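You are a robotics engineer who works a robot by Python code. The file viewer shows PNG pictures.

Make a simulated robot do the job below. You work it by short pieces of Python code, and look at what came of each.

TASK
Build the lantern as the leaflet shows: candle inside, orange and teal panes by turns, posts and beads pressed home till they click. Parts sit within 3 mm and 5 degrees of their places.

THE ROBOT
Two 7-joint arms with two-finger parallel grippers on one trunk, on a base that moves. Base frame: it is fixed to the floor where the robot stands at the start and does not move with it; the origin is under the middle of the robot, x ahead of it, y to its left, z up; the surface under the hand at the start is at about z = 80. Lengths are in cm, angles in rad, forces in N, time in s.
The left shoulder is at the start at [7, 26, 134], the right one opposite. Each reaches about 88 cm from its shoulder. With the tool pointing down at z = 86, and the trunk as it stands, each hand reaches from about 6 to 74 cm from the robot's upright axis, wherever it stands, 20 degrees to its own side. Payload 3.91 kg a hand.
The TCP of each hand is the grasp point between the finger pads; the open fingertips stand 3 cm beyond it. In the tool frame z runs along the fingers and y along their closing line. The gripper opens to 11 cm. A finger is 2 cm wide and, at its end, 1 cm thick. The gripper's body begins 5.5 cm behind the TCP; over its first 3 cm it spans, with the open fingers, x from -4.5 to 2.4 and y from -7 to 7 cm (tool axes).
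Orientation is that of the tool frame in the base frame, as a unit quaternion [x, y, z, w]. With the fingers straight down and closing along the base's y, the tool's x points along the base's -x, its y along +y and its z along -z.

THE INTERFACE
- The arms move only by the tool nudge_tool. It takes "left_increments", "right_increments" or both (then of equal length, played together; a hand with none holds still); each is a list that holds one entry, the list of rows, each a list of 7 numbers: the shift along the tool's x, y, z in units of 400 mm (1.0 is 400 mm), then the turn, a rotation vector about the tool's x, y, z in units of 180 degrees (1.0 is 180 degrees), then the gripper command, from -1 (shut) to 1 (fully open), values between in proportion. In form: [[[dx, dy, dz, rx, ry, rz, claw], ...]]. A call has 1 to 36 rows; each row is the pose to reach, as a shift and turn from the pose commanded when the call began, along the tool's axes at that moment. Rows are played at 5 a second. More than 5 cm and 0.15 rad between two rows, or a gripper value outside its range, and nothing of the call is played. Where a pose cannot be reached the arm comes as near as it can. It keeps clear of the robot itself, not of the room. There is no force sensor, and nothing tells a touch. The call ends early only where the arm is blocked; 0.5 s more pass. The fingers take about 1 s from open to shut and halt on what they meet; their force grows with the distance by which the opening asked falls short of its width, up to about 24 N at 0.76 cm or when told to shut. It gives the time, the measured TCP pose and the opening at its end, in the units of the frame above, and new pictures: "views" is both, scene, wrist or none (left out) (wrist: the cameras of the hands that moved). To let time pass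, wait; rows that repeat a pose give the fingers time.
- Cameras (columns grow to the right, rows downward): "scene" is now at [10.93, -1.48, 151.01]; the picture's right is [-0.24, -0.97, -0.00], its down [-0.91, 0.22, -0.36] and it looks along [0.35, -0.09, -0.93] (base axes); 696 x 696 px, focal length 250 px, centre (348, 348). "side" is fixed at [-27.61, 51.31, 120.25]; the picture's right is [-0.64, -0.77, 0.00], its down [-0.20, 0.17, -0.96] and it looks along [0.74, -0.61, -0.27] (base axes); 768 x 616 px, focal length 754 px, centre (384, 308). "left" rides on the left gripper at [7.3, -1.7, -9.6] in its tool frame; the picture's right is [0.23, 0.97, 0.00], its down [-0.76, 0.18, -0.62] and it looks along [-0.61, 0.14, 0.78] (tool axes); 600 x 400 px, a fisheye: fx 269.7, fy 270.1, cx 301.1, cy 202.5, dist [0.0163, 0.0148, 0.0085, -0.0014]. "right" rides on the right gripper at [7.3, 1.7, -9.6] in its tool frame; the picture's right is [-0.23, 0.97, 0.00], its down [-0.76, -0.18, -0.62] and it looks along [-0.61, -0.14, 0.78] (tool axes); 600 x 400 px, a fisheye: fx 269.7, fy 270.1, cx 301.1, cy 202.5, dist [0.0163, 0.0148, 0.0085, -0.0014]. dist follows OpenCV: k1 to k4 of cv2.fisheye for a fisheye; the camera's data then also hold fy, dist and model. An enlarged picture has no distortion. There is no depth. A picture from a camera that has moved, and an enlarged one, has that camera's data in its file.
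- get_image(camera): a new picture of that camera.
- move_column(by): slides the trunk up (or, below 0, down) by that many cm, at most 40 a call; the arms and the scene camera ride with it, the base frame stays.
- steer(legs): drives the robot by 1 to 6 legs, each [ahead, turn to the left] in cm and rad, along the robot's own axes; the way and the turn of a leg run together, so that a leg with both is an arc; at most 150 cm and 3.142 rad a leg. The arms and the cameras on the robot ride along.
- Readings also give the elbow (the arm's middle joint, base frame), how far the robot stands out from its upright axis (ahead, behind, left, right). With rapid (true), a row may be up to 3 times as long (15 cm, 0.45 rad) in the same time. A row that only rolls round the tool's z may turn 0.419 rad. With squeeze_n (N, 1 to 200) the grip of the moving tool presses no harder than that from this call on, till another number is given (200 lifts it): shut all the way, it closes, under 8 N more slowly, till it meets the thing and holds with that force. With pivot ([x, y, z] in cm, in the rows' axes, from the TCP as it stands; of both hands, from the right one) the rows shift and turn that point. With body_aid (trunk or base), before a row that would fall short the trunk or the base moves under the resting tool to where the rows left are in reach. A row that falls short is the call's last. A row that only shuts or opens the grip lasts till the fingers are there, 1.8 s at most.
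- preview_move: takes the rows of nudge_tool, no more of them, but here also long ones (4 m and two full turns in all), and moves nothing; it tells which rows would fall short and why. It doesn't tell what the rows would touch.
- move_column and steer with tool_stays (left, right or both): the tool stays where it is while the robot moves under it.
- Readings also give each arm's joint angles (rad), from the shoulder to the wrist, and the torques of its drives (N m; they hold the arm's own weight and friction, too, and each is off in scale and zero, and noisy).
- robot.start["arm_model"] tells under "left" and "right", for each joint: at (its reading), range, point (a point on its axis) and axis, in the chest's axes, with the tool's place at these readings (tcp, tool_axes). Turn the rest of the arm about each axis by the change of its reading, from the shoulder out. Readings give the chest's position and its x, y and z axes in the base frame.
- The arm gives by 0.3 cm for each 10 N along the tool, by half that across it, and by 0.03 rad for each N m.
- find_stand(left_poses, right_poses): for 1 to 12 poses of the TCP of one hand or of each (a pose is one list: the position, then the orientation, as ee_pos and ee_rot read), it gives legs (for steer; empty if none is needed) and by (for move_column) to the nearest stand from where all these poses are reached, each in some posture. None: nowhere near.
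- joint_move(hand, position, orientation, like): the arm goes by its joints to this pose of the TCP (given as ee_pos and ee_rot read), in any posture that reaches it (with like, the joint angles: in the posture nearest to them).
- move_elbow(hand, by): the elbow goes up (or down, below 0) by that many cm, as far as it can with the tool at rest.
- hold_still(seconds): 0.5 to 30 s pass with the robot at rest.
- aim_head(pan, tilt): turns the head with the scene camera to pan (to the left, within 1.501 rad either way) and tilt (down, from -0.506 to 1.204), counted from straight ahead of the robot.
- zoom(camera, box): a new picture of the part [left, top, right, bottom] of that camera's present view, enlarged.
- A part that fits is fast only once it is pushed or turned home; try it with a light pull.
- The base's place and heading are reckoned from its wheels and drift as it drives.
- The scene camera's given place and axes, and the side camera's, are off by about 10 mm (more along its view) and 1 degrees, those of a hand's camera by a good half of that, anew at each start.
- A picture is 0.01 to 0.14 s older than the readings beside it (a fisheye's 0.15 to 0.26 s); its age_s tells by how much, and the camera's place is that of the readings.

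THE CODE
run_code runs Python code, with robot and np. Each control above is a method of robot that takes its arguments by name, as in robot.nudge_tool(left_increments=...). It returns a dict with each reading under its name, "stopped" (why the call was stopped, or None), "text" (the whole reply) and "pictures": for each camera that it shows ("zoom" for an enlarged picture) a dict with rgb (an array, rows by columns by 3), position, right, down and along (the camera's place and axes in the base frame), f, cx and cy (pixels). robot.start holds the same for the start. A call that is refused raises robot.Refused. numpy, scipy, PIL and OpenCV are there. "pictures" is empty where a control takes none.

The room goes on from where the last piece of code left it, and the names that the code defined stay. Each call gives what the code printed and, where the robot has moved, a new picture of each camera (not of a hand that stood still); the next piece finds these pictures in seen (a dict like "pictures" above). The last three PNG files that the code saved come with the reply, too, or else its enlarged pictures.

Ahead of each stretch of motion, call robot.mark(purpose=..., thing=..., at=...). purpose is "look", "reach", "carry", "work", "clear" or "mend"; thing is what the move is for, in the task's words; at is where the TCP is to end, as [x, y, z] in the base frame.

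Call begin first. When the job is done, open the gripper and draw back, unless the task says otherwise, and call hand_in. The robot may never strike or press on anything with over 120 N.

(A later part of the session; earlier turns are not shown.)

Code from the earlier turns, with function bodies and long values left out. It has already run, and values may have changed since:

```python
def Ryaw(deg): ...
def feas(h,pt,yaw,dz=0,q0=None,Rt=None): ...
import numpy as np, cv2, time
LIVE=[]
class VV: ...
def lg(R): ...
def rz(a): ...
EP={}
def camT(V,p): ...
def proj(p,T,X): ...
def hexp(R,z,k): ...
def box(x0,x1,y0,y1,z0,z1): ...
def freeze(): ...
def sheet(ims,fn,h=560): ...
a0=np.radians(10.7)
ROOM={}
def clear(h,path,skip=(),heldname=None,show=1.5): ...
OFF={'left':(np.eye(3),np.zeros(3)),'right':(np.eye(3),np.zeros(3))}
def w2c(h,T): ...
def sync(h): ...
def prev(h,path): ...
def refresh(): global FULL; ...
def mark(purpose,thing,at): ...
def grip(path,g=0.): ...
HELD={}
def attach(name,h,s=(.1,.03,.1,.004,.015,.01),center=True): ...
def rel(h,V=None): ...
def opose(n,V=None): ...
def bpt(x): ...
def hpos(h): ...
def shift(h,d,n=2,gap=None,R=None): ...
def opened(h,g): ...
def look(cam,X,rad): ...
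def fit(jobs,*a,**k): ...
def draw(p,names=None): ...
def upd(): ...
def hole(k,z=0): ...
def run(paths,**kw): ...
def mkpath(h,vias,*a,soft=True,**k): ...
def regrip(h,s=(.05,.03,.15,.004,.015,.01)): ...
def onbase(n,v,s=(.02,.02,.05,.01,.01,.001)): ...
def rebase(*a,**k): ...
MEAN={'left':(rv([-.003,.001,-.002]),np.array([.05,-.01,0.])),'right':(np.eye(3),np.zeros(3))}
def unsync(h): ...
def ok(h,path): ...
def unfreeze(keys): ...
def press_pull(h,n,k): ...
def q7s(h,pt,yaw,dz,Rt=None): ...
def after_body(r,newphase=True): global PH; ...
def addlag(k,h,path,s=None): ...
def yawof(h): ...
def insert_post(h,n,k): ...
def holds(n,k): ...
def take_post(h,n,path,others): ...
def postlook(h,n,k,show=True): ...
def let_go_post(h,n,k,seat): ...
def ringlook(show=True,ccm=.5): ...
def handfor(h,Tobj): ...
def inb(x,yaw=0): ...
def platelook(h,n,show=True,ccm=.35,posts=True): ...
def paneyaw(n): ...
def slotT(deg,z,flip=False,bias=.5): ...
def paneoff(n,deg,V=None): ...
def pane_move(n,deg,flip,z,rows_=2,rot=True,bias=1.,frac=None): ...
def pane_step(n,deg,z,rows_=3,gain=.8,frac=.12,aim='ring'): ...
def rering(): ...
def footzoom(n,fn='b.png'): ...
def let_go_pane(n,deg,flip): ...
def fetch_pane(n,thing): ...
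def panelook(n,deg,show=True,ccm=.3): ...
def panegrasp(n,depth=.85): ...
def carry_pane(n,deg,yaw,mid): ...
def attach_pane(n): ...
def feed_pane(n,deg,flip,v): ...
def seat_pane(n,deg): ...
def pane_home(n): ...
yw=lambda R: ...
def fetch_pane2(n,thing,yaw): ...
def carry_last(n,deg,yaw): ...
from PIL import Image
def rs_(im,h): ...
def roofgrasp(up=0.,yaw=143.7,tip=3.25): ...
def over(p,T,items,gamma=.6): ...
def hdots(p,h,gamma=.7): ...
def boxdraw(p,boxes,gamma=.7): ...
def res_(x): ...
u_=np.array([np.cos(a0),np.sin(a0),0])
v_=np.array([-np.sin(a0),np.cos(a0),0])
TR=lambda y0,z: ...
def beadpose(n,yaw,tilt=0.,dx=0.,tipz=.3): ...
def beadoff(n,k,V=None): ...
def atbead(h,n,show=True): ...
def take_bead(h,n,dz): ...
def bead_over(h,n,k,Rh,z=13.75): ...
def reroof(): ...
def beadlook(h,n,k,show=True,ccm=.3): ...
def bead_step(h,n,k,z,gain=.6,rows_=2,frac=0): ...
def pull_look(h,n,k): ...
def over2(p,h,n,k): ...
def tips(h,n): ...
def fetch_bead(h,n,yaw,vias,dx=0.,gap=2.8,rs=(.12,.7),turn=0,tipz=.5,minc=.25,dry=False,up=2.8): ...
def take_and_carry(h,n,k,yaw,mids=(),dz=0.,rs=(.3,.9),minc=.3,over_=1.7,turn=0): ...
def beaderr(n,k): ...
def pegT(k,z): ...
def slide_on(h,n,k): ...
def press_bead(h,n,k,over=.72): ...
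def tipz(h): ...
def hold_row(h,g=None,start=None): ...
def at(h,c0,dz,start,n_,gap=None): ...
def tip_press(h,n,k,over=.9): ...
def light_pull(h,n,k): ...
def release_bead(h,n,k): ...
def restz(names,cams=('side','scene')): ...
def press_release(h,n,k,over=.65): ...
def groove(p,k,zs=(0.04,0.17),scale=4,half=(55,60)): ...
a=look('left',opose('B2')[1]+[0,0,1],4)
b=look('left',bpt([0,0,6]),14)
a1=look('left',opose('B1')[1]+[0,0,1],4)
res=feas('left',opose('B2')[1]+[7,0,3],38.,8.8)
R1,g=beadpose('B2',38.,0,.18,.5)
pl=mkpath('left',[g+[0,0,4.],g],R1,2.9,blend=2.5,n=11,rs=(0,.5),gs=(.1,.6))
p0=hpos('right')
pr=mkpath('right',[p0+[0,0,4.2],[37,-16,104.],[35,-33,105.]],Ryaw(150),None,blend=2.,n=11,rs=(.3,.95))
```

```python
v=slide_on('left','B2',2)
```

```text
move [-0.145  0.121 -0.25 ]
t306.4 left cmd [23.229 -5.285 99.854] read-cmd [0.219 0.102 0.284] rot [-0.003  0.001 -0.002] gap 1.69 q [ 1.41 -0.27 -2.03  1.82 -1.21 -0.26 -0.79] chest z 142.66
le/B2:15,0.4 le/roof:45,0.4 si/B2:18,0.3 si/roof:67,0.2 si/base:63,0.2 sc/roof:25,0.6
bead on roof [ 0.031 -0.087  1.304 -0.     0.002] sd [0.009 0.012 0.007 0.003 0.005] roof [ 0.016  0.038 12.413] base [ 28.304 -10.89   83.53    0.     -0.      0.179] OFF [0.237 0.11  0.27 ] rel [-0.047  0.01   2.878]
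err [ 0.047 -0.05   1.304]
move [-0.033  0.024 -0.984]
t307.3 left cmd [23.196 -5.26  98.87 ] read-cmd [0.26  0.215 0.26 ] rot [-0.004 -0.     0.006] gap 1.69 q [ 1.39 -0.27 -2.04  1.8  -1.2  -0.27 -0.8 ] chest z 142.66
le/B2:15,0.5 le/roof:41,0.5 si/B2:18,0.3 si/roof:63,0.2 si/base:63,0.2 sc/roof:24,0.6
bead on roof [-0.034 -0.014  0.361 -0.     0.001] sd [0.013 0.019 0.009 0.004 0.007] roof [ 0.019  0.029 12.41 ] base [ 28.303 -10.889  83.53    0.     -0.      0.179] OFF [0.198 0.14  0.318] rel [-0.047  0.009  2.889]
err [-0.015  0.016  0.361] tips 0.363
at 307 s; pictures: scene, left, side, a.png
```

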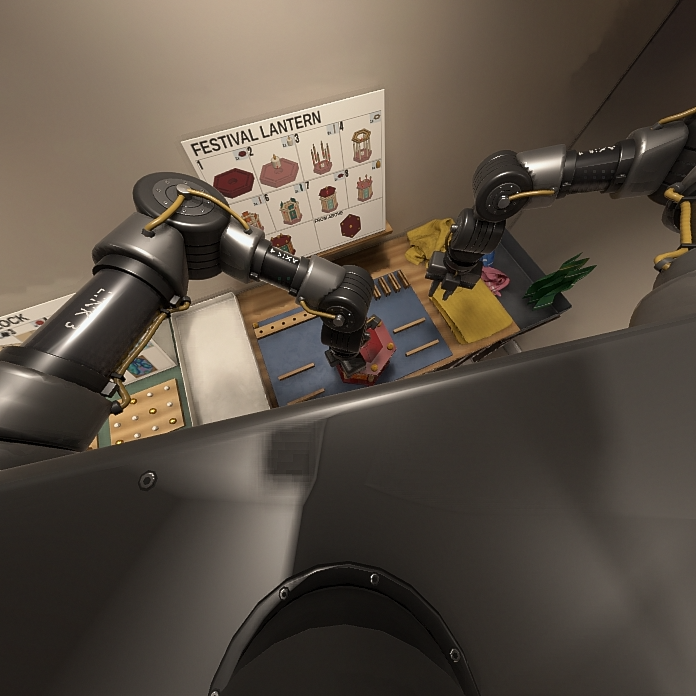

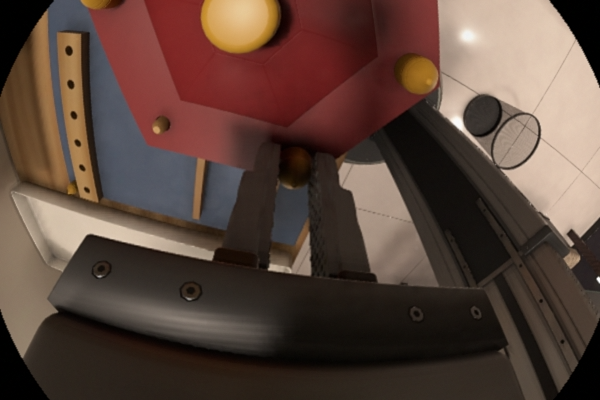

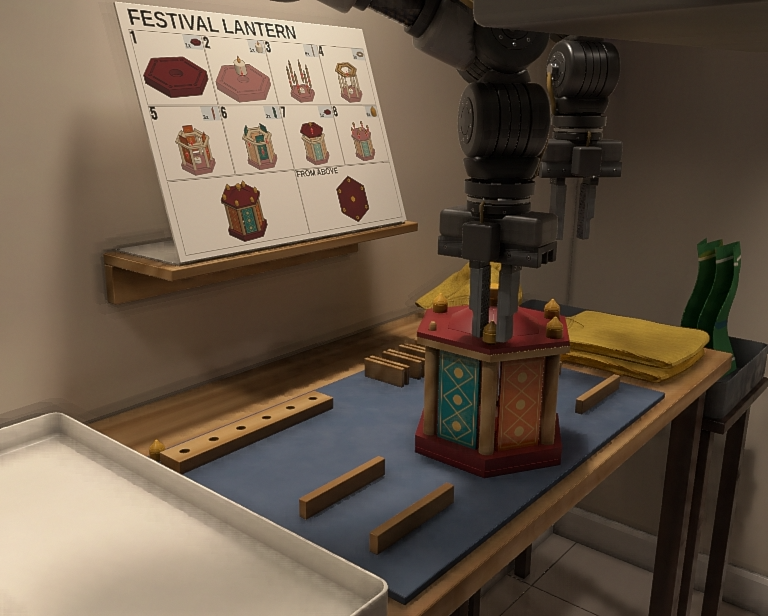

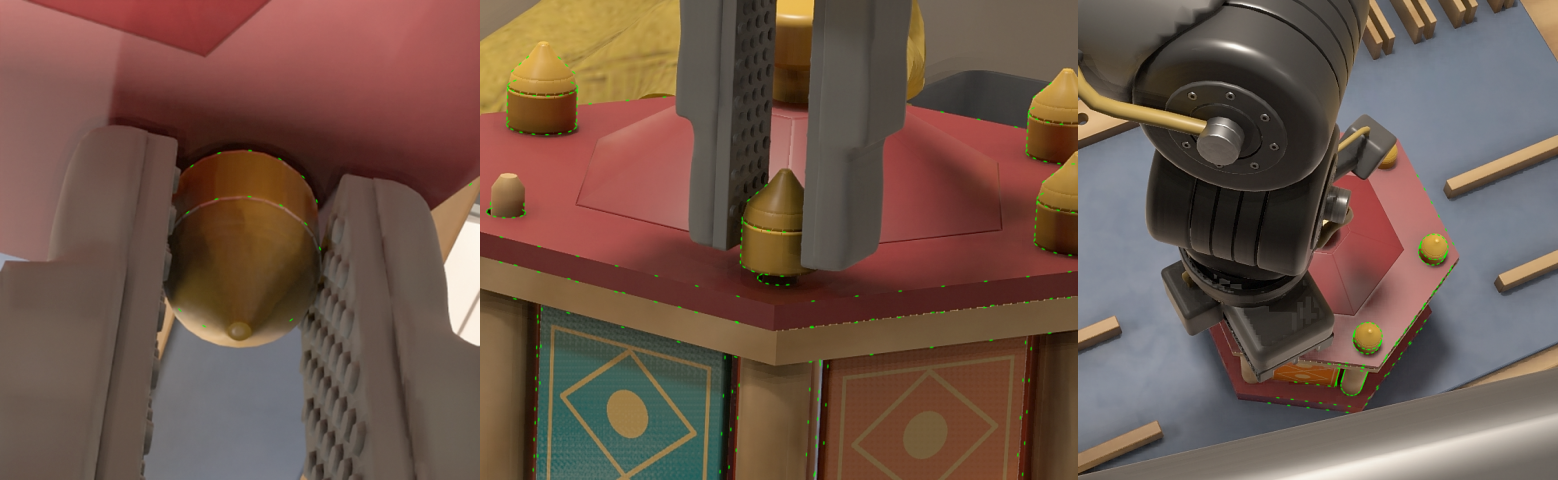

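```python
def press_release(h,n,k,over=.58,ease=.3):
    e=beaderr(n,k);assert e[2]<.6 and np.hypot(*e[:2])<.13,e
    freeze();d=opose('base')[0]@np.r_[-.3*e[:2],-e[2]];seat=hpos(h)+d;mark('work','bead',seat)
    pa=mkpath(h,[seat-[0,0,over]],n=3,soft=False);pa+=[pa[-1]];pa+=mkpath(h,[seat-[0,0,ease]],n=1,start=pa[-1],soft=False)
    run({h:pa},squeeze_n=200)
    mark('clear','bead',seat+[0,0,3]);run({h:opened(h,2.7)});HELD.pop(h);rebase((.05,.05,.01,.001,.001,.006));reroof()
    onbase(n,np.r_[hexp(7.6,12.49,k),0,0,0],(.04,.04,.15,.015,.015,.001));v=beadlook(h,n,k);print('AT REST z',round(v[2],3),'tips over roof',round(tipz(h),3));unsync(h)
    if v[2]<.1: freeze()
    return v[2]<.1
print(press_release('left','B2',2))
ROOM['tray']=((rz(a0),np.zeros(3)),box(10,66,15.55,45,80,83.95))
MEAN['left']=(MEAN['left'][0],np.array([.07,.27,.1]));unsync('left')
for yaw in (25,30,35,40,45):
    for dx in (0,-.25):
        R1,g=beadpose('B1',yaw,0,dx,.5);xx=w2c('left',(R1,g)) if False else None
        pth=mkpath('left',[g],R1,2.7,n=2);W=[w for c in feas('left',g+[7,0,0],yaw,8.8) for w,el in c if w[2]<0 and w[1]<1.4 and -3.0<w[6]<0]
        print(yaw,dx,clear('left',[pth[-1],pth[-1]],show=2.),len(W),np.round(W[0],2) if W else '',np.round(W[-1],2) if W else '')
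```

```text
t308.6 left cmd [23.202 -5.264 98.209] read-cmd [0.31  0.16  0.307] rot [-0.002 -0.003  0.003] gap 1.68 q [ 1.37 -0.27 -2.05  1.79 -1.19 -0.28 -0.82] chest z 142.62
t309.4 left cmd [23.202 -5.264 98.209] read-cmd [0.048 0.059 0.33 ] rot [-0.001 -0.002  0.003] gap 2.66 q [ 1.37 -0.28 -2.05  1.79 -1.19 -0.28 -0.82] chest z 142.64
le/B2:33,0.5 le/roof:41,0.5 si/B2:28,0.3 si/roof:56,0.2 si/base:63,0.2 sc/roof:23,0.7
bead on roof [ 0.026 -0.052  0.046  0.002 -0.004] sd [0.01  0.013 0.007 0.006 0.008] roof [-0.016  0.042 12.402] base [ 28.293 -10.884  83.533   0.     -0.      0.179] OFF [0.077 0.056 0.28 ] rel 
AT REST z 0.046 tips over roof 0.021
True
25 0 {'shelf': 0.12, 'tray': 0.42, 'B1': 0.46, 'rack': 0.47, 'mat': 0.5, 'leaflet': 1.62} 0  
25 -0.25 {'shelf': 0.18, 'tray': 0.42, 'B1': 0.45, 'mat': 0.5, 'rack': 0.69, 'leaflet': 1.63} 0  
30 0 {'shelf': 0.37, 'rack': 0.38, 'tray': 0.42, 'B1': 0.47, 'mat': 0.5, 'leaflet': 1.44} 0  
30 -0.25 {'shelf': 0.25, 'tray': 0.42, 'B1': 0.46, 'mat': 0.5, 'rack': 0.58, 'leaflet': 1.39} 0  
35 0 {'shelf': 0.01, 'rack': 0.3, 'tray': 0.42, 'B1': 0.47, 'mat': 0.5, 'leaflet': 1.49} 2 [ 1.29  0.12 -2.56  1.   -0.54  0.21 -2.95] [ 1.28  0.13 -2.51  0.99 -0.58  0.2  -2.99]
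35 -0.25 {'shelf': 0.1, 'tray': 0.42, 'rack': 0.46, 'B1': 0.47, 'mat': 0.5, 'leaflet': 1.6} 2 [ 1.29  0.12 -2.56  0.99 -0.54  0.22 -2.95] [ 1.28  0.13 -2.51  0.98 -0.57  0.21 -2.99]
40 0 {'rack': 0.21, 'shelf': 0.22, 'tray': 0.42, 'B1': 0.46, 'mat': 0.5, 'leaflet': 1.63} 4 [ 1.29  0.12 -2.55  1.   -0.55  0.21 -2.87] [ 1.25  0.16 -2.4   0.97 -0.66  0.16 -2.99]
40 -0.25 {'rack': 0.33, 'shelf': 0.34, 'tray': 0.42, 'B1': 0.46, 'mat': 0.5, 'leaflet': 1.49} 4 [ 1.29  0.12 -2.55  0.99 -0.55  0.22 -2.88] [ 1.25  0.16 -2.4   0.96 -0.66  0.17 -3.  ]
45 0 {'rack': 0.06, 'shelf': 0.28, 'tray': 0.42, 'B1': 0.45, 'mat': 0.5, 'leaflet': 1.38} 6 [ 1.28  0.13 -2.54  0.99 -0.56  0.21 -2.79] [ 1.22  0.19 -2.28  0.94 -0.74  0.11 -2.99]
45 -0.25 {'shelf': 0.07, 'rack': 0.2, 'tray': 0.42, 'B1': 0.46, 'mat': 0.5, 'leaflet': 1.52} 6 [ 1.28  0.13 -2.54  0.99 -0.56  0.21 -2.8 ] [ 1.21  0.19 -2.28  0.93 -0.74  0.12 -3.  ]
at 309 s; pictures: scene, left, side, a.png
```

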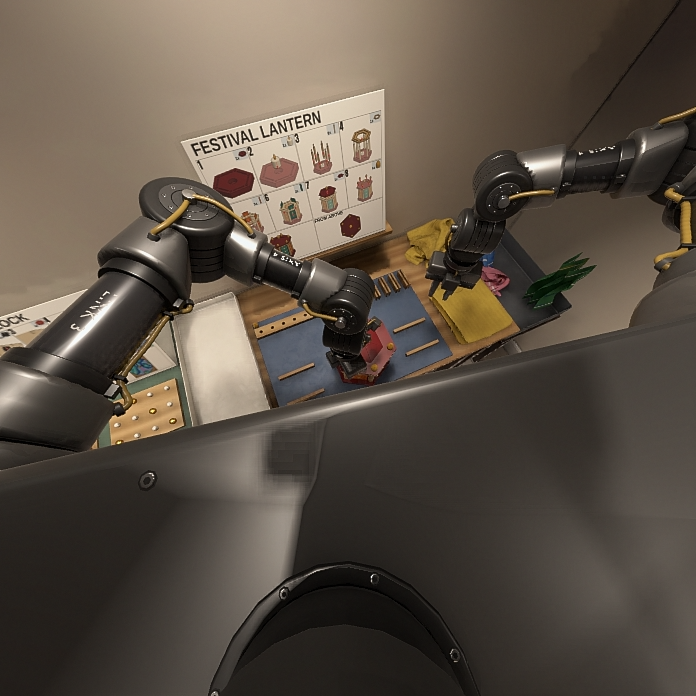

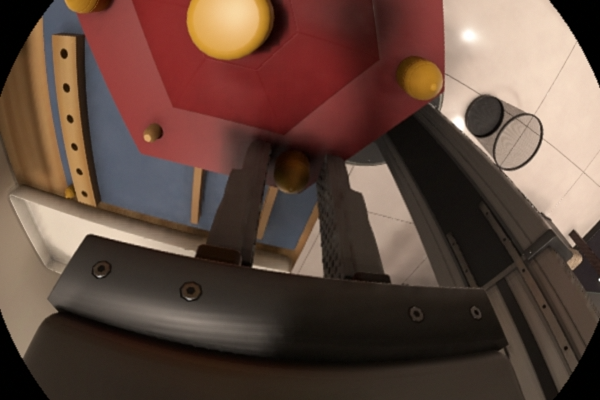

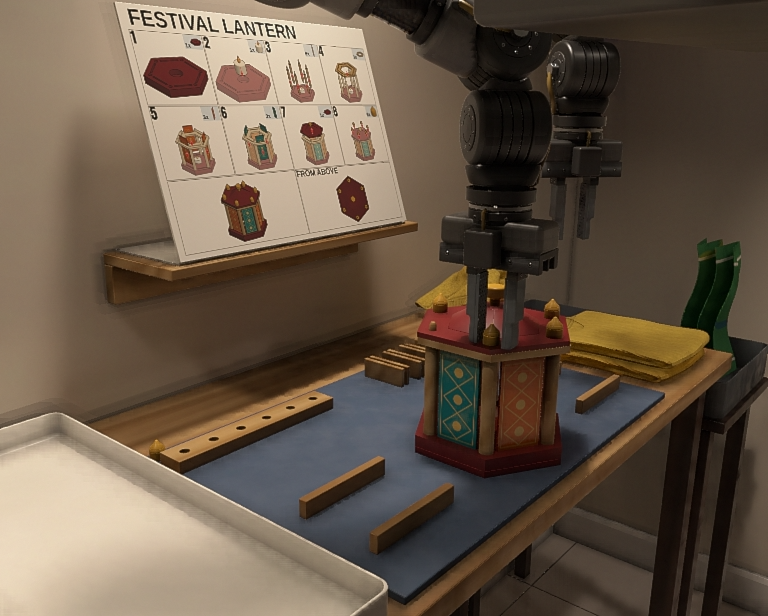

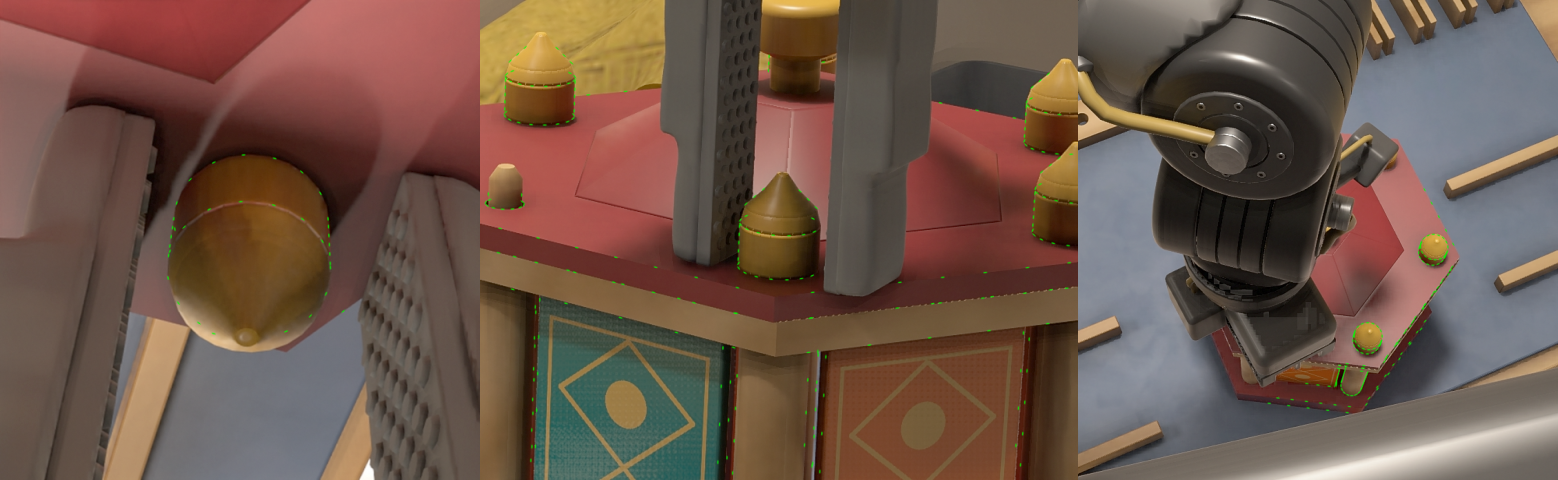

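```python
refresh();q=look('side',54.1*u_+7*v_+np.array([0,0,101.])+4*u_,9);q2=look('scene',58*u_+12*v_+np.array([0,0,90.]),16)
def ptsdraw(p,segs,gamma=.7):
    im=np.ascontiguousarray((255*(p['rgb']/255.)**gamma).astype(np.uint8));C=camT(VV(),p)
    for S_,col in segs:
        uv=proj(p,C,np.array([a*u_+b*v_+np.array([0,0,c]) for a,b,c in S_]))-.5;cv2.polylines(im,[(uv*16).astype(np.int32)],False,col,1,cv2.LINE_AA,4)
    return im
segs=[([(54.1,-5,102),(54.1,7,102),(66,7,102),(66,7,96)],(0,255,0)),([(62,7,102),(62,7,96)],(255,0,255)),([(64,7,102),(64,7,96)],(0,255,255)),([(66,-5,81),(66,25,81)],(0,255,0)),([(62,-5,81),(62,25,81)],(255,0,255))]
sheet([ptsdraw(q,segs),ptsdraw(q2,segs)],'a.png',560)
R1,g=beadpose('B1',190.7,0,0,.55);p0=hpos('left');print(g)
pl=mkpath('left',[p0+[0,0,3.6],[31,8,102.],g-3.5*u_+2.5*v_+[0,0,11],g-.8*u_+.8*v_+[0,0,4.6],g+[0,0,2.6],g],R1,2.7,blend=2.,v=3.,w=.145,rs=(.1,.6),gs=(.15,.6))
print(len(pl))
for xx in pl: print(xx[0],int(yw(xx[1])),clear('left',[xx,xx],show=2.5))
for z in (0,5,11): 
    W=[w for c in feas('left',g+[7,0,z],190.7,8.8) for w,el in c if w[2]<0 and w[1]<1.4];print(z,len(W),np.round(W[0],2),np.round(W[len(W)//3],2))
```

```text
[48.522 21.664 84.417]
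25
[23.202 -5.264 98.639] 105 {'roof': 0.28, 'B2': 0.4, 'ring': 0.87, 'P2': 0.88, 'N4': 0.93, 'N5': 0.98}
[23.202 -5.264 99.882] 105 {'B2': 0.46, 'P2': 0.88, 'roof': 1.52, 'ring': 2.12, 'N4': 2.17, 'N5': 2.22}
[ 23.648  -4.514 101.599] 105 {'B2': 1.61}
[ 24.878  -2.446 101.828] 108 {'B2': 1.84}
[ 26.123  -0.352 101.843] 116 {'B2': 2.41}
[ 27.369   1.743 101.858] 124 {}
[ 28.615   3.837 101.873] 133 {}
[ 29.86    5.931 101.887] 141 {}
[ 31.204   7.947 101.682] 149 {}
[ 32.708   9.75  101.041] 157 {}
[ 34.242  11.492 100.299] 165 {}
[35.776 13.234 99.558] 173 {}
[37.309 14.977 98.816] -177 {}
[38.843 16.719 98.075] -169 {}
[40.377 18.461 97.334] -169 {}
[41.911 20.204 96.592] -169 {}
[43.447 21.938 95.839] -169 {}
[44.955 22.928 94.317] -169 {}
[46.017 22.623 92.152] -169 {'shelf': 2.16}
[47.028 22.218 89.972] -169 {'shelf': 1.25, 'leaflet': 1.87}
[48.028 21.684 87.816] -169 {'shelf': 0.92, 'tray': 1.44, 'leaflet': 1.92, 'rack': 2.44, 'B1': 2.47}
[48.446 21.399 85.893] -169 {'shelf': 0.06, 'tray': 0.72, 'B1': 0.74, 'rack': 0.76, 'leaflet': 1.56, 'mat': 2.13}
[48.452 21.394 84.699] -169 {'shelf': 0.05, 'B1': 0.47, 'tray': 0.72, 'rack': 0.77, 'mat': 0.93, 'leaflet': 1.55}
[48.452 21.394 84.34 ] -169 {'shelf': 0.05, 'B1': 0.47, 'tray': 0.49, 'mat': 0.57, 'rack': 0.77, 'leaflet': 1.55}
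[48.452 21.394 84.317] -169 {'shelf': 0.05, 'tray': 0.47, 'B1': 0.47, 'mat': 0.55, 'rack': 0.77, 'leaflet': 1.55}
0 31 [ 0.79  0.24 -0.9   0.74 -1.15 -0.77 -1.32] [ 0.97  0.26 -1.46  0.78 -1.09 -0.35 -0.99]
5 32 [ 0.82  0.28 -0.84  0.91 -1.38 -0.82 -1.11] [ 1.01  0.34 -1.41  0.99 -1.24 -0.41 -0.85]
11 25 [ 1.58  0.2  -2.55  1.38 -0.61  0.16 -0.13] [ 1.42  0.34 -2.13  1.32 -0.95  0.01 -0.36]
at 309 s; pictures: a.png
```

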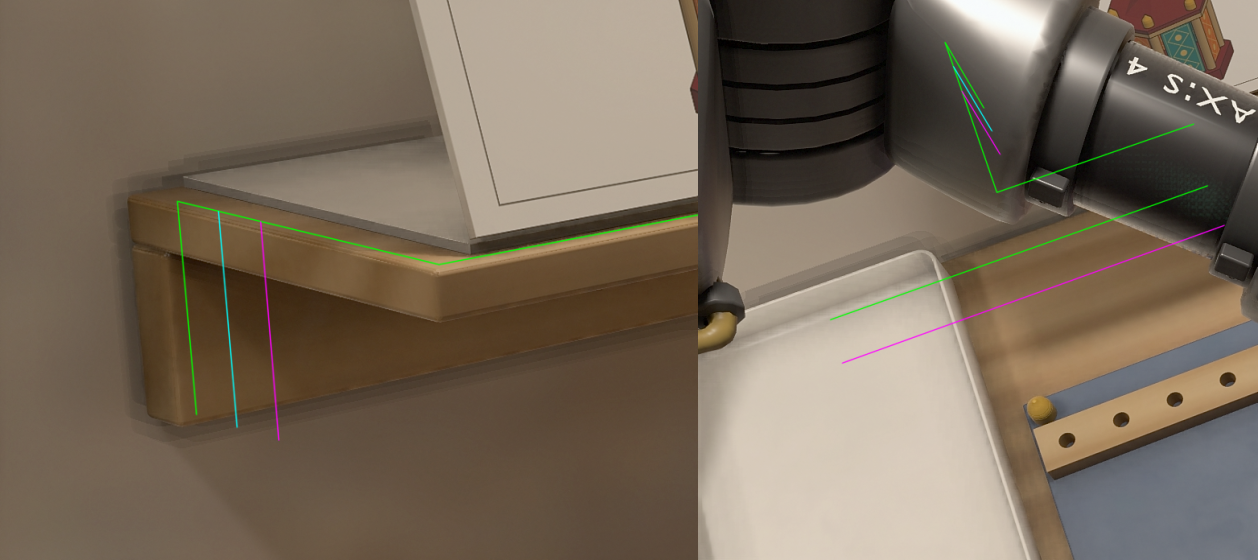

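```python
ok('left',pl);mark('reach','bead',g);run({'left':pl},squeeze_n=200);tz=atbead('left','B1')
```

```text
t314.5 left cmd [48.452 21.394 84.317] read-cmd [0.059 0.223 0.165] rot [-0.005  0.003 -0.001] gap 2.67 q [ 1.16  0.22 -2.08  0.9  -0.86  0.02 -0.59] chest z 142.64
le/B1:34,0.4 si/B1:10,0.4
bead mid in hand [ 0.154 -0.092  2.446] tip z 0.672 OFF [-0.053  0.158  0.232] gap 2.67
at 315 s; pictures: scene, left, side, a.png
```

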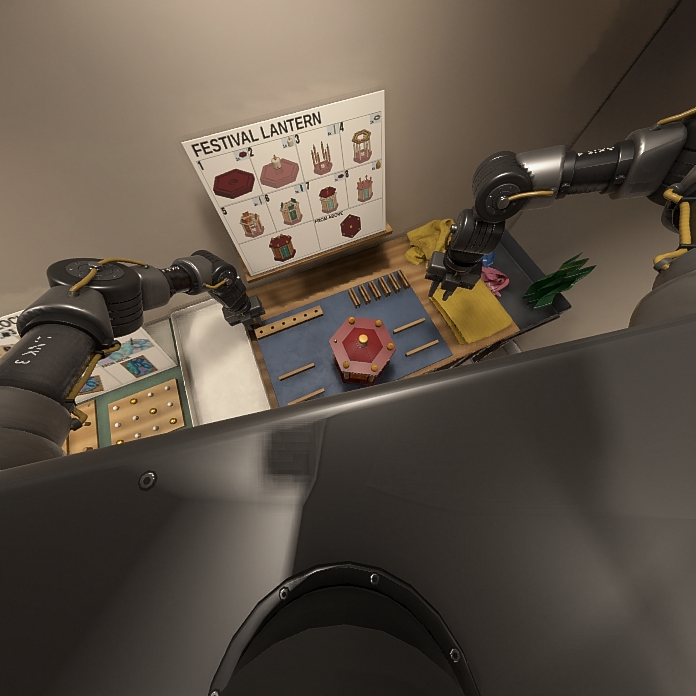

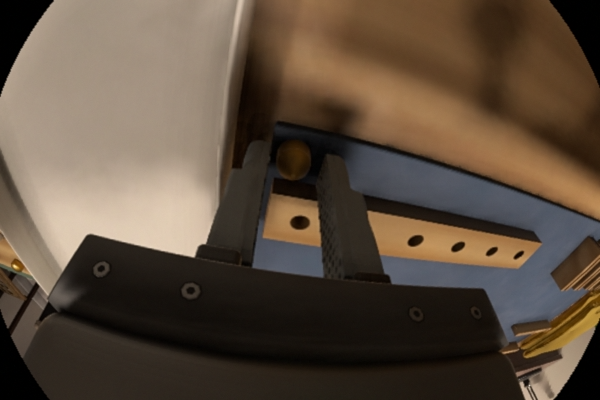

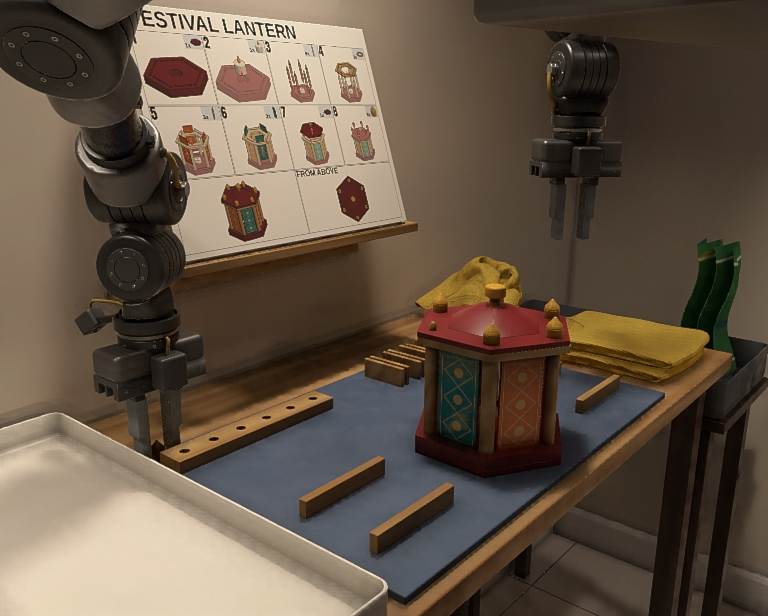

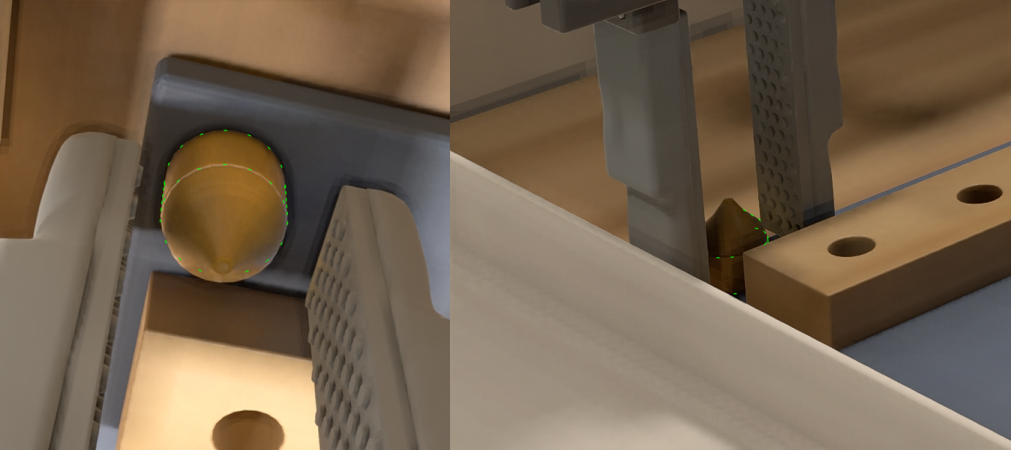

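```python
h='left';n='B1';k=1;freeze()
run({h:grip(mkpath(h,[hpos(h)+[0,0,-.1]],n=1,soft=False))},squeeze_n=200);refresh();gp=EP[max(EP)][h]['gap'];assert 1.5<gp<1.85,gp
attach(n,h,(.08,.02,.08,.004,.015,.001));print('rel',rel(h)[1],rel(h)[0][:,2])
MEAN[h]=(MEAN[h][0],np.array([.14,.14,.2]));unsync(h);R1,p1=bead_over(h,n,k,Ryaw(222),13.7);p0=hpos(h)
path=mkpath(h,[p0+[0,0,2.6],p0-.8*u_+.8*v_+[0,0,4.6],p0-3.5*u_+2.3*v_+[0,0,10.5],[34.5,4,p1[2]+1.7],p1+[0,0,1.7],p1],R1,blend=1.7,v=3.,w=.145,rs=(.35,.9))
print(len(path),p1)
for xx in path[:9]: print(xx[0],int(yw(xx[1])),clear(h,[xx,xx],heldname=n))
c=clear(h,path[4:],heldname=n);print(c);assert min(c.values())>.3;ok(h,path)
mark('carry','bead',p1-[0,0,1.3]);run({h:path});reroof();regrip(h,(.08,.02,.08,.004,.02,.001))
v=beadlook(h,n,k,ccm=.4);print('err',beaderr(n,k),'tips',tips(h,n))
```

```text
t315.3 left cmd [48.452 21.394 84.217] read-cmd [0.102 0.191 0.262] rot [-0.005  0.003 -0.001] gap 1.69 q [ 1.16  0.22 -2.08  0.9  -0.86  0.02 -0.59] chest z 142.64
rel [0.055 0.    3.138] [-0.002  0.    -1.   ]
19 [ 30.817  -3.766 100.374]
[48.452 21.394 84.725] -169 {'shelf': -0.09, '*mat': 0.44, 'rack': 0.81, 'tray': 0.98, '*rack': 0.99, 'mat': 1.06, 'leaflet': 1.41}
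[48.416 21.419 86.205] -169 {'shelf': -0.06, 'rack': 0.93, '*rack': 0.96, 'tray': 1.34, 'leaflet': 1.44}
[47.675 21.9   88.472] -169 {'shelf': 0.93}
[46.407 22.4   91.052] -169 {}
[45.111 22.789 93.636] -169 {}
[43.647 21.246 95.374] -169 {}
[42.341 18.801 96.288] -168 {}
[41.035 16.356 97.202] -164 {}
[39.729 13.911 98.116] -160 {}
{'*P3': 0.64, 'P3': 1.26, '*roof': 1.3}
t319.7 left cmd [ 30.677  -3.906 100.174] read-cmd [0.056 0.054 0.122] rot [-0.003  0.002 -0.001] gap 1.69 q [ 1.43 -0.16 -1.99  1.67 -1.19 -0.18  1.  ] chest z 142.54
le/B1:12,1.0 le/roof:42,0.3 si/roof:62,0.2 si/base:61,0.1 sc/roof:56,0.6
bead on roof [-0.167 -0.122  1.266 -0.001 -0.003] sd [0.03  0.03  0.081 0.008 0.006] roof [-0.014  0.031 12.409] base [ 28.292 -10.883  83.532   0.     -0.      0.179] OFF [0.008 0.035 0.139] rel [ 0.022 -0.009  3.106]
err [-0.181 -0.091  1.266] tips 0.58
at 320 s; pictures: scene, left, side, a.png
```

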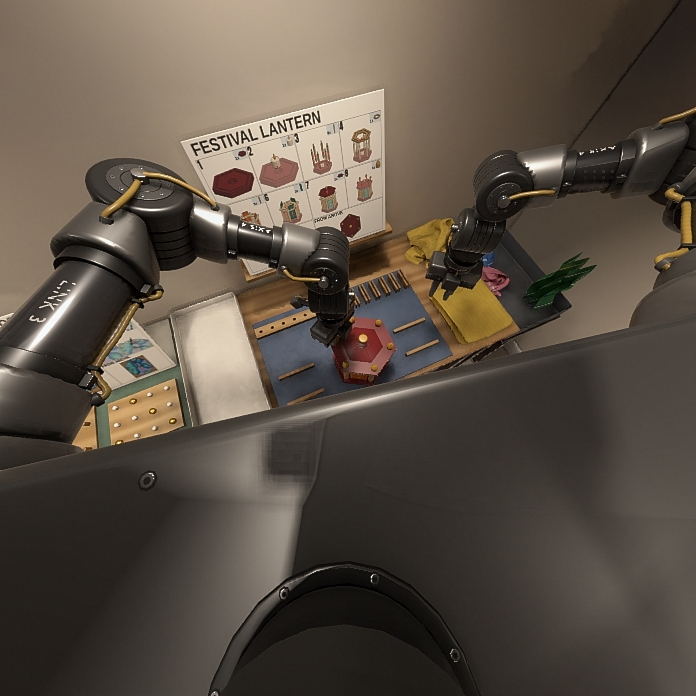

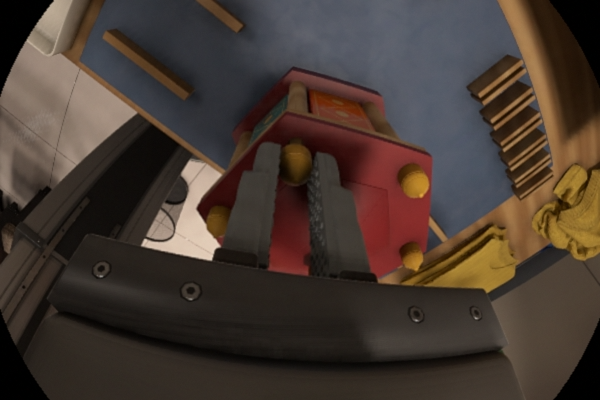

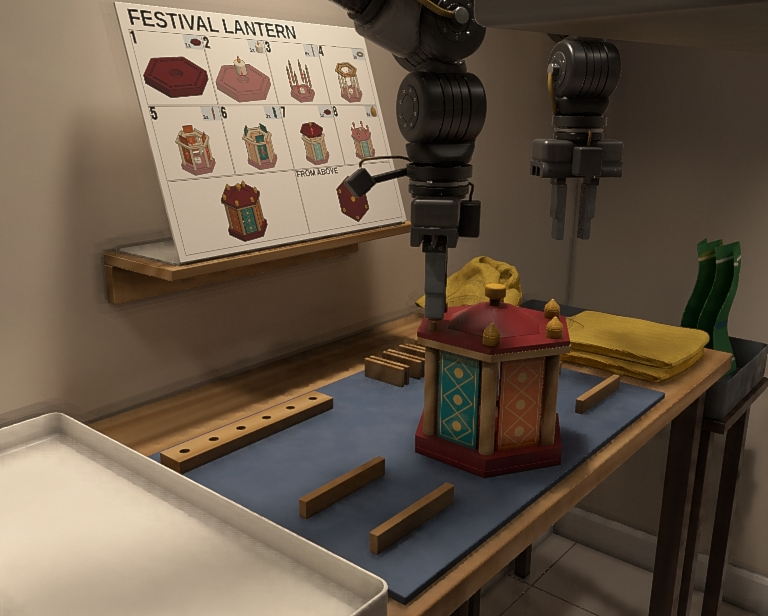

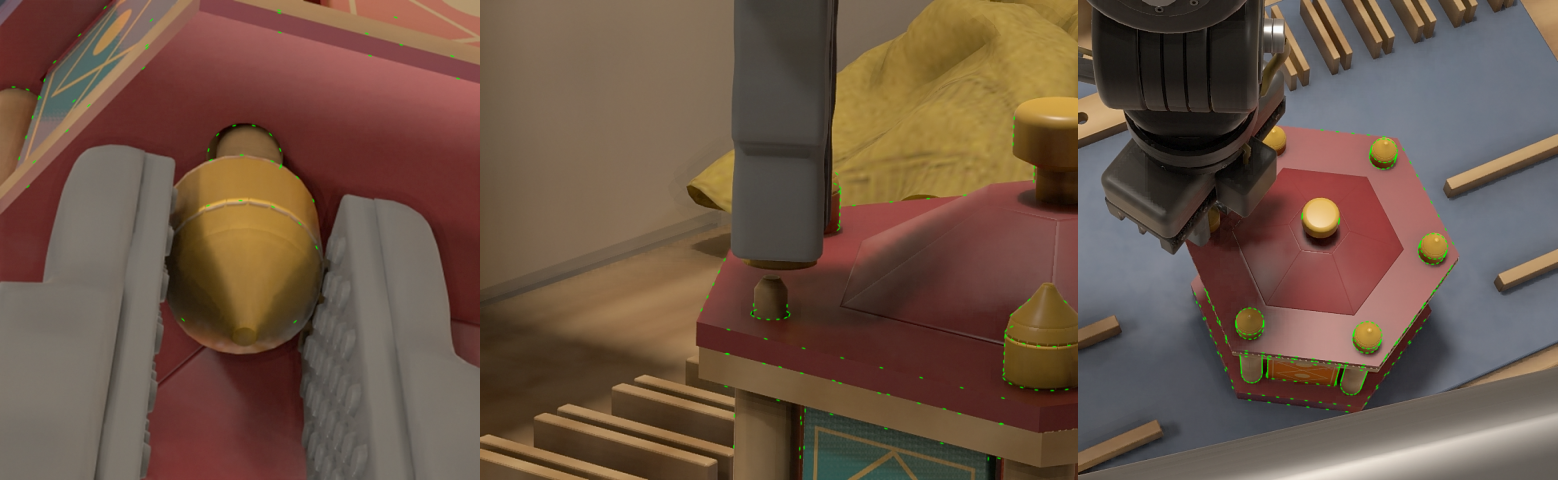

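```python
v=slide_on('left','B1',1)
```

```text
move [ 0.121  0.091 -0.216]
t320.5 left cmd [30.799 -3.814 99.959] read-cmd [0.154 0.148 0.026] rot [-0.003  0.001  0.   ] gap 1.69 q [ 1.42 -0.16 -1.99  1.67 -1.19 -0.18  0.99] chest z 142.54
le/B1:12,0.7 le/roof:38,0.3 si/roof:60,0.2 si/base:61,0.1 sc/roof:56,0.8
bead on roof [ 0.085  0.067  1.066 -0.    -0.003] sd [0.029 0.026 0.063 0.007 0.005] roof [-0.013  0.027 12.409] base [ 28.294 -10.884  83.53    0.     -0.      0.179] OFF [0.098 0.153 0.12 ] rel [ 0.037 -0.013  3.074]
err [0.072 0.093 1.066]
move [-0.032 -0.062 -0.746]
t321.7 left cmd [30.766 -3.877 99.212] read-cmd [0.114 0.132 0.105] rot [-0.003  0.001 -0.   ] gap 1.69 q [ 1.41 -0.16 -2.    1.65 -1.18 -0.19  0.97] chest z 142.54
le/B1:12,0.5 le/roof:34,0.3 si/roof:52,0.2 si/base:61,0.1 sc/roof:56,0.5
bead on roof [-0.017 -0.004  0.301  0.004 -0.001] sd [0.024 0.024 0.059 0.007 0.006] roof [-0.007  0.025 12.407] base [ 28.296 -10.886  83.529   0.     -0.      0.179] OFF [0.056 0.129 0.111] rel [ 0.03  -0.016  3.086]
err [-0.024  0.021  0.301] tips 0.561
at 322 s; pictures: scene, left, side, a.png
```

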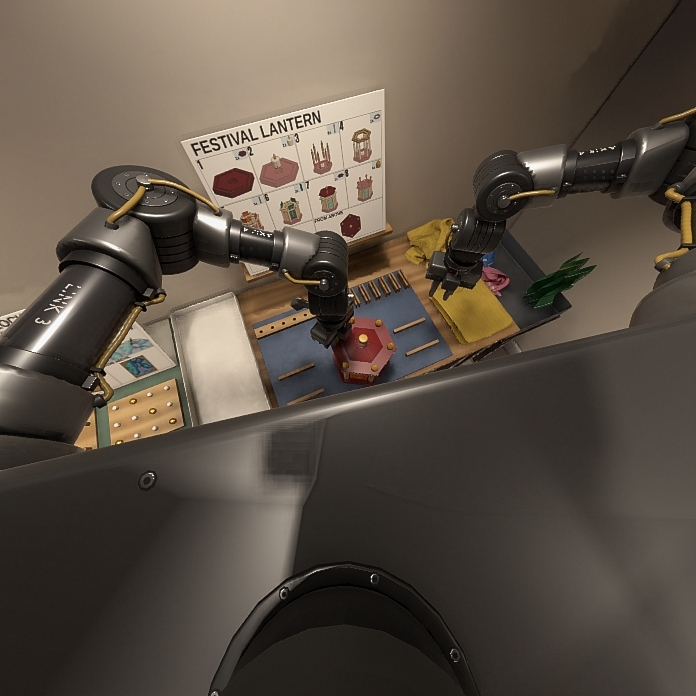

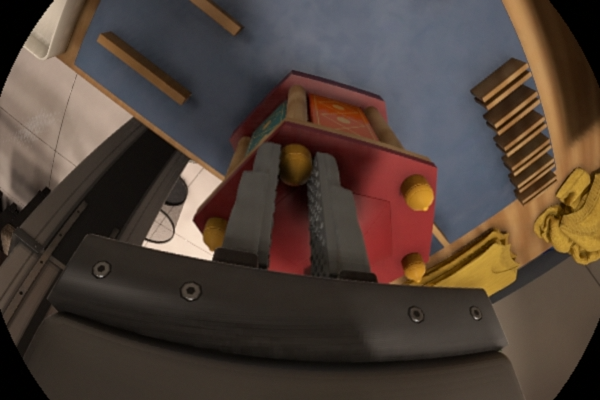

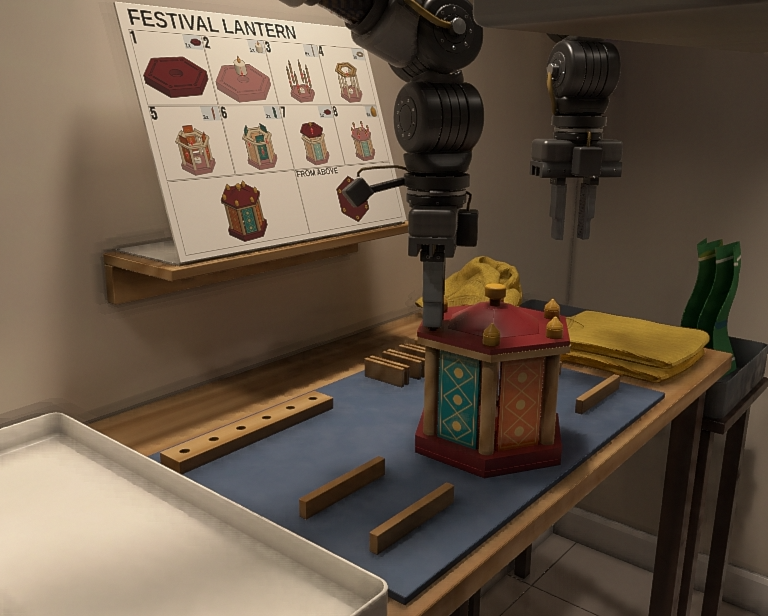

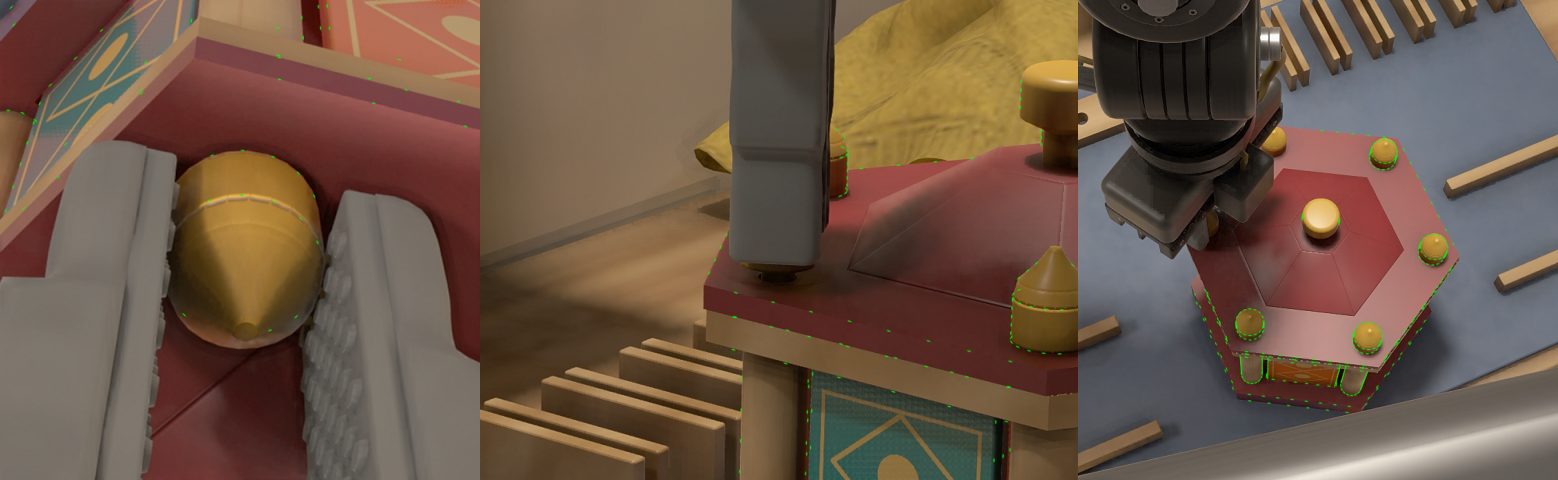

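```python
print(press_release('left','B1',1,over=.68,ease=.4))
```

```text
t322.9 left cmd [30.774 -3.882 98.511] read-cmd [0.087 0.059 0.238] rot [-0.002 -0.002  0.   ] gap 1.71 q [ 1.4  -0.16 -2.01  1.64 -1.17 -0.2   0.97] chest z 142.54
t323.7 left cmd [30.774 -3.882 98.511] read-cmd [0.038 0.093 0.078] rot [-0.003 -0.001  0.   ] gap 2.71 q [ 1.39 -0.17 -2.01  1.64 -1.17 -0.2   0.97] chest z 142.54
le/B1:32,0.5 le/roof:26,0.3 si/roof:51,0.2 si/base:62,0.2 sc/roof:56,0.6
bead on roof [ 0.045 -0.02   0.123  0.015  0.014] sd [0.021 0.024 0.047 0.009 0.009] roof [-0.008  0.021 12.406] base [ 28.299 -10.887  83.532  -0.     -0.001   0.179] OFF [-0.04   0.076  0.072] rel 
AT REST z 0.123 tips over roof 0.117
False
at 324 s; pictures: scene, left, side, a.png
```

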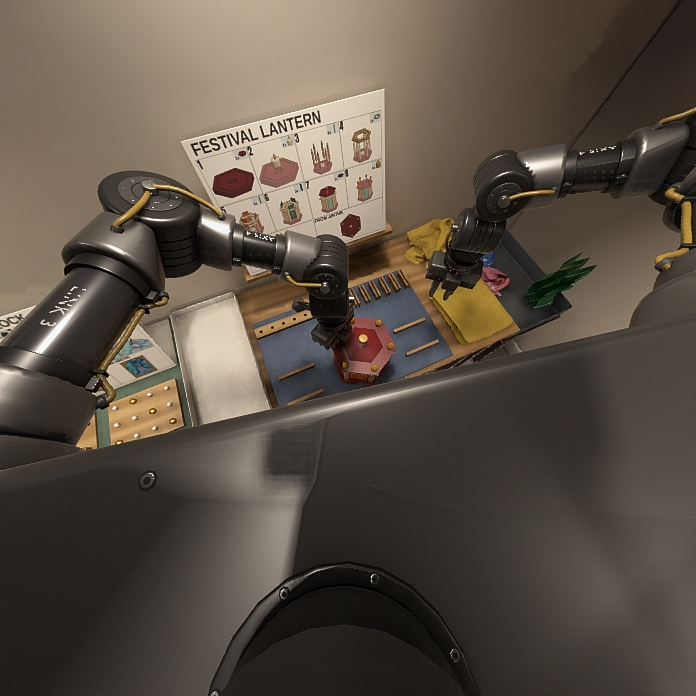

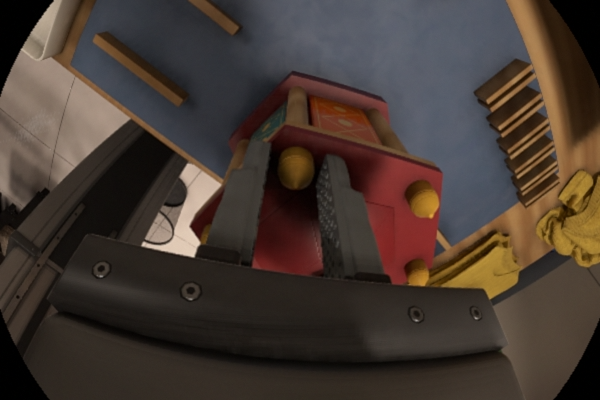

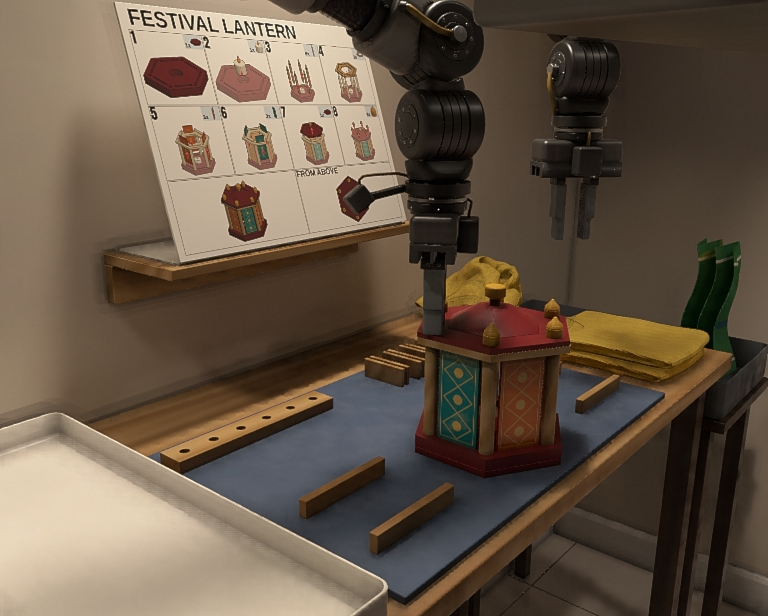

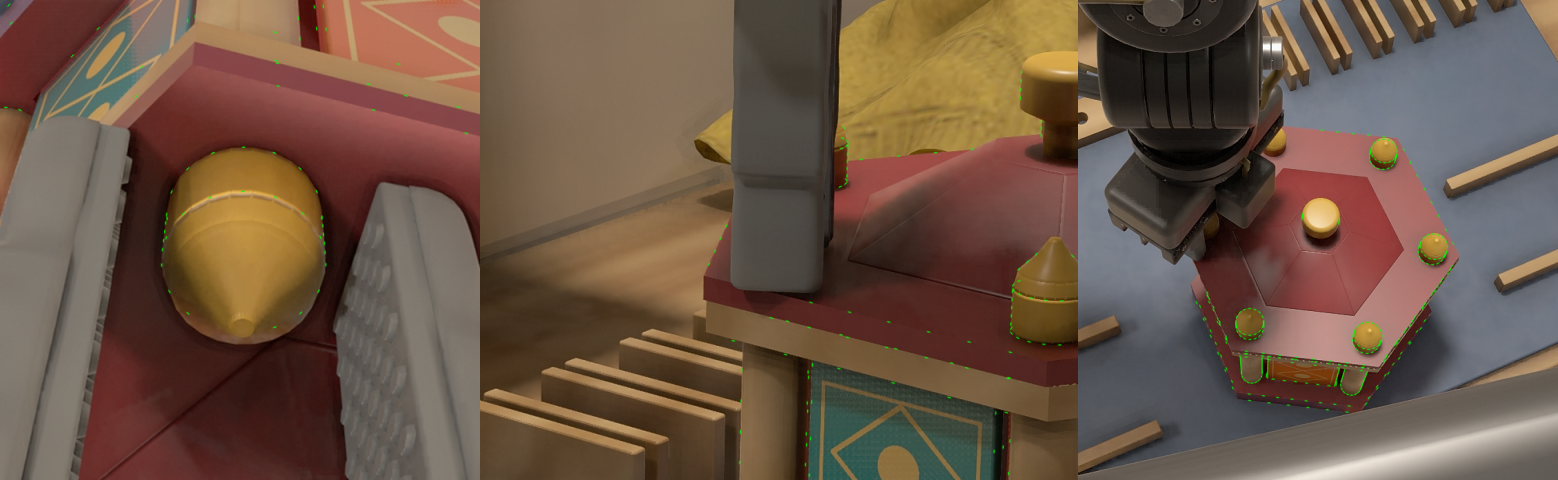

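```python
LIVE[:]=[];h='left';run({h:shift(h,[0,0,3.4],n=3)})
ALLB=[('B3',0),('B1',1),('B2',2),('B5',3),('B4',4),('B6',5)]
rebase((.05,.05,.01,.001,.001,.006));ims,s1=restz(ALLB)
ps=[look('side',hole(k,13.5),2.) for k in range(6)]
G=[groove(p,k,scale=3) for k,p in enumerate(ps)]
Image.fromarray(np.vstack([np.hstack(G[:3]),np.hstack(G[3:])])).save('a.png')
```

```text
t324.8 left cmd [ 30.774  -3.882 101.911] read-cmd [ 0.116 -0.003  0.309] rot [-0.002  0.     0.   ] gap 2.71 q [ 1.47 -0.16 -1.97  1.71 -1.2  -0.15  1.03] chest z 142.55
B3 k 0 [ 0.011 -0.029 -0.008 -0.003 -0.002] sd z 0.018
B1 k 1 [ 0.002 -0.036  0.054  0.008  0.008] sd z 0.018
B2 k 2 [ 0.008 -0.029  0.055  0.     0.005] sd z 0.01
B5 k 3 [ 0.003 -0.042  0.057 -0.001  0.007] sd z 0.01
B4 k 4 [ 0.013 -0.05   0.054 -0.001  0.016] sd z 0.01
B6 k 5 [ 0.024 -0.053  0.039  0.003  0.007] sd z 0.019
at 325 s; pictures: scene, left, side, a.png
```

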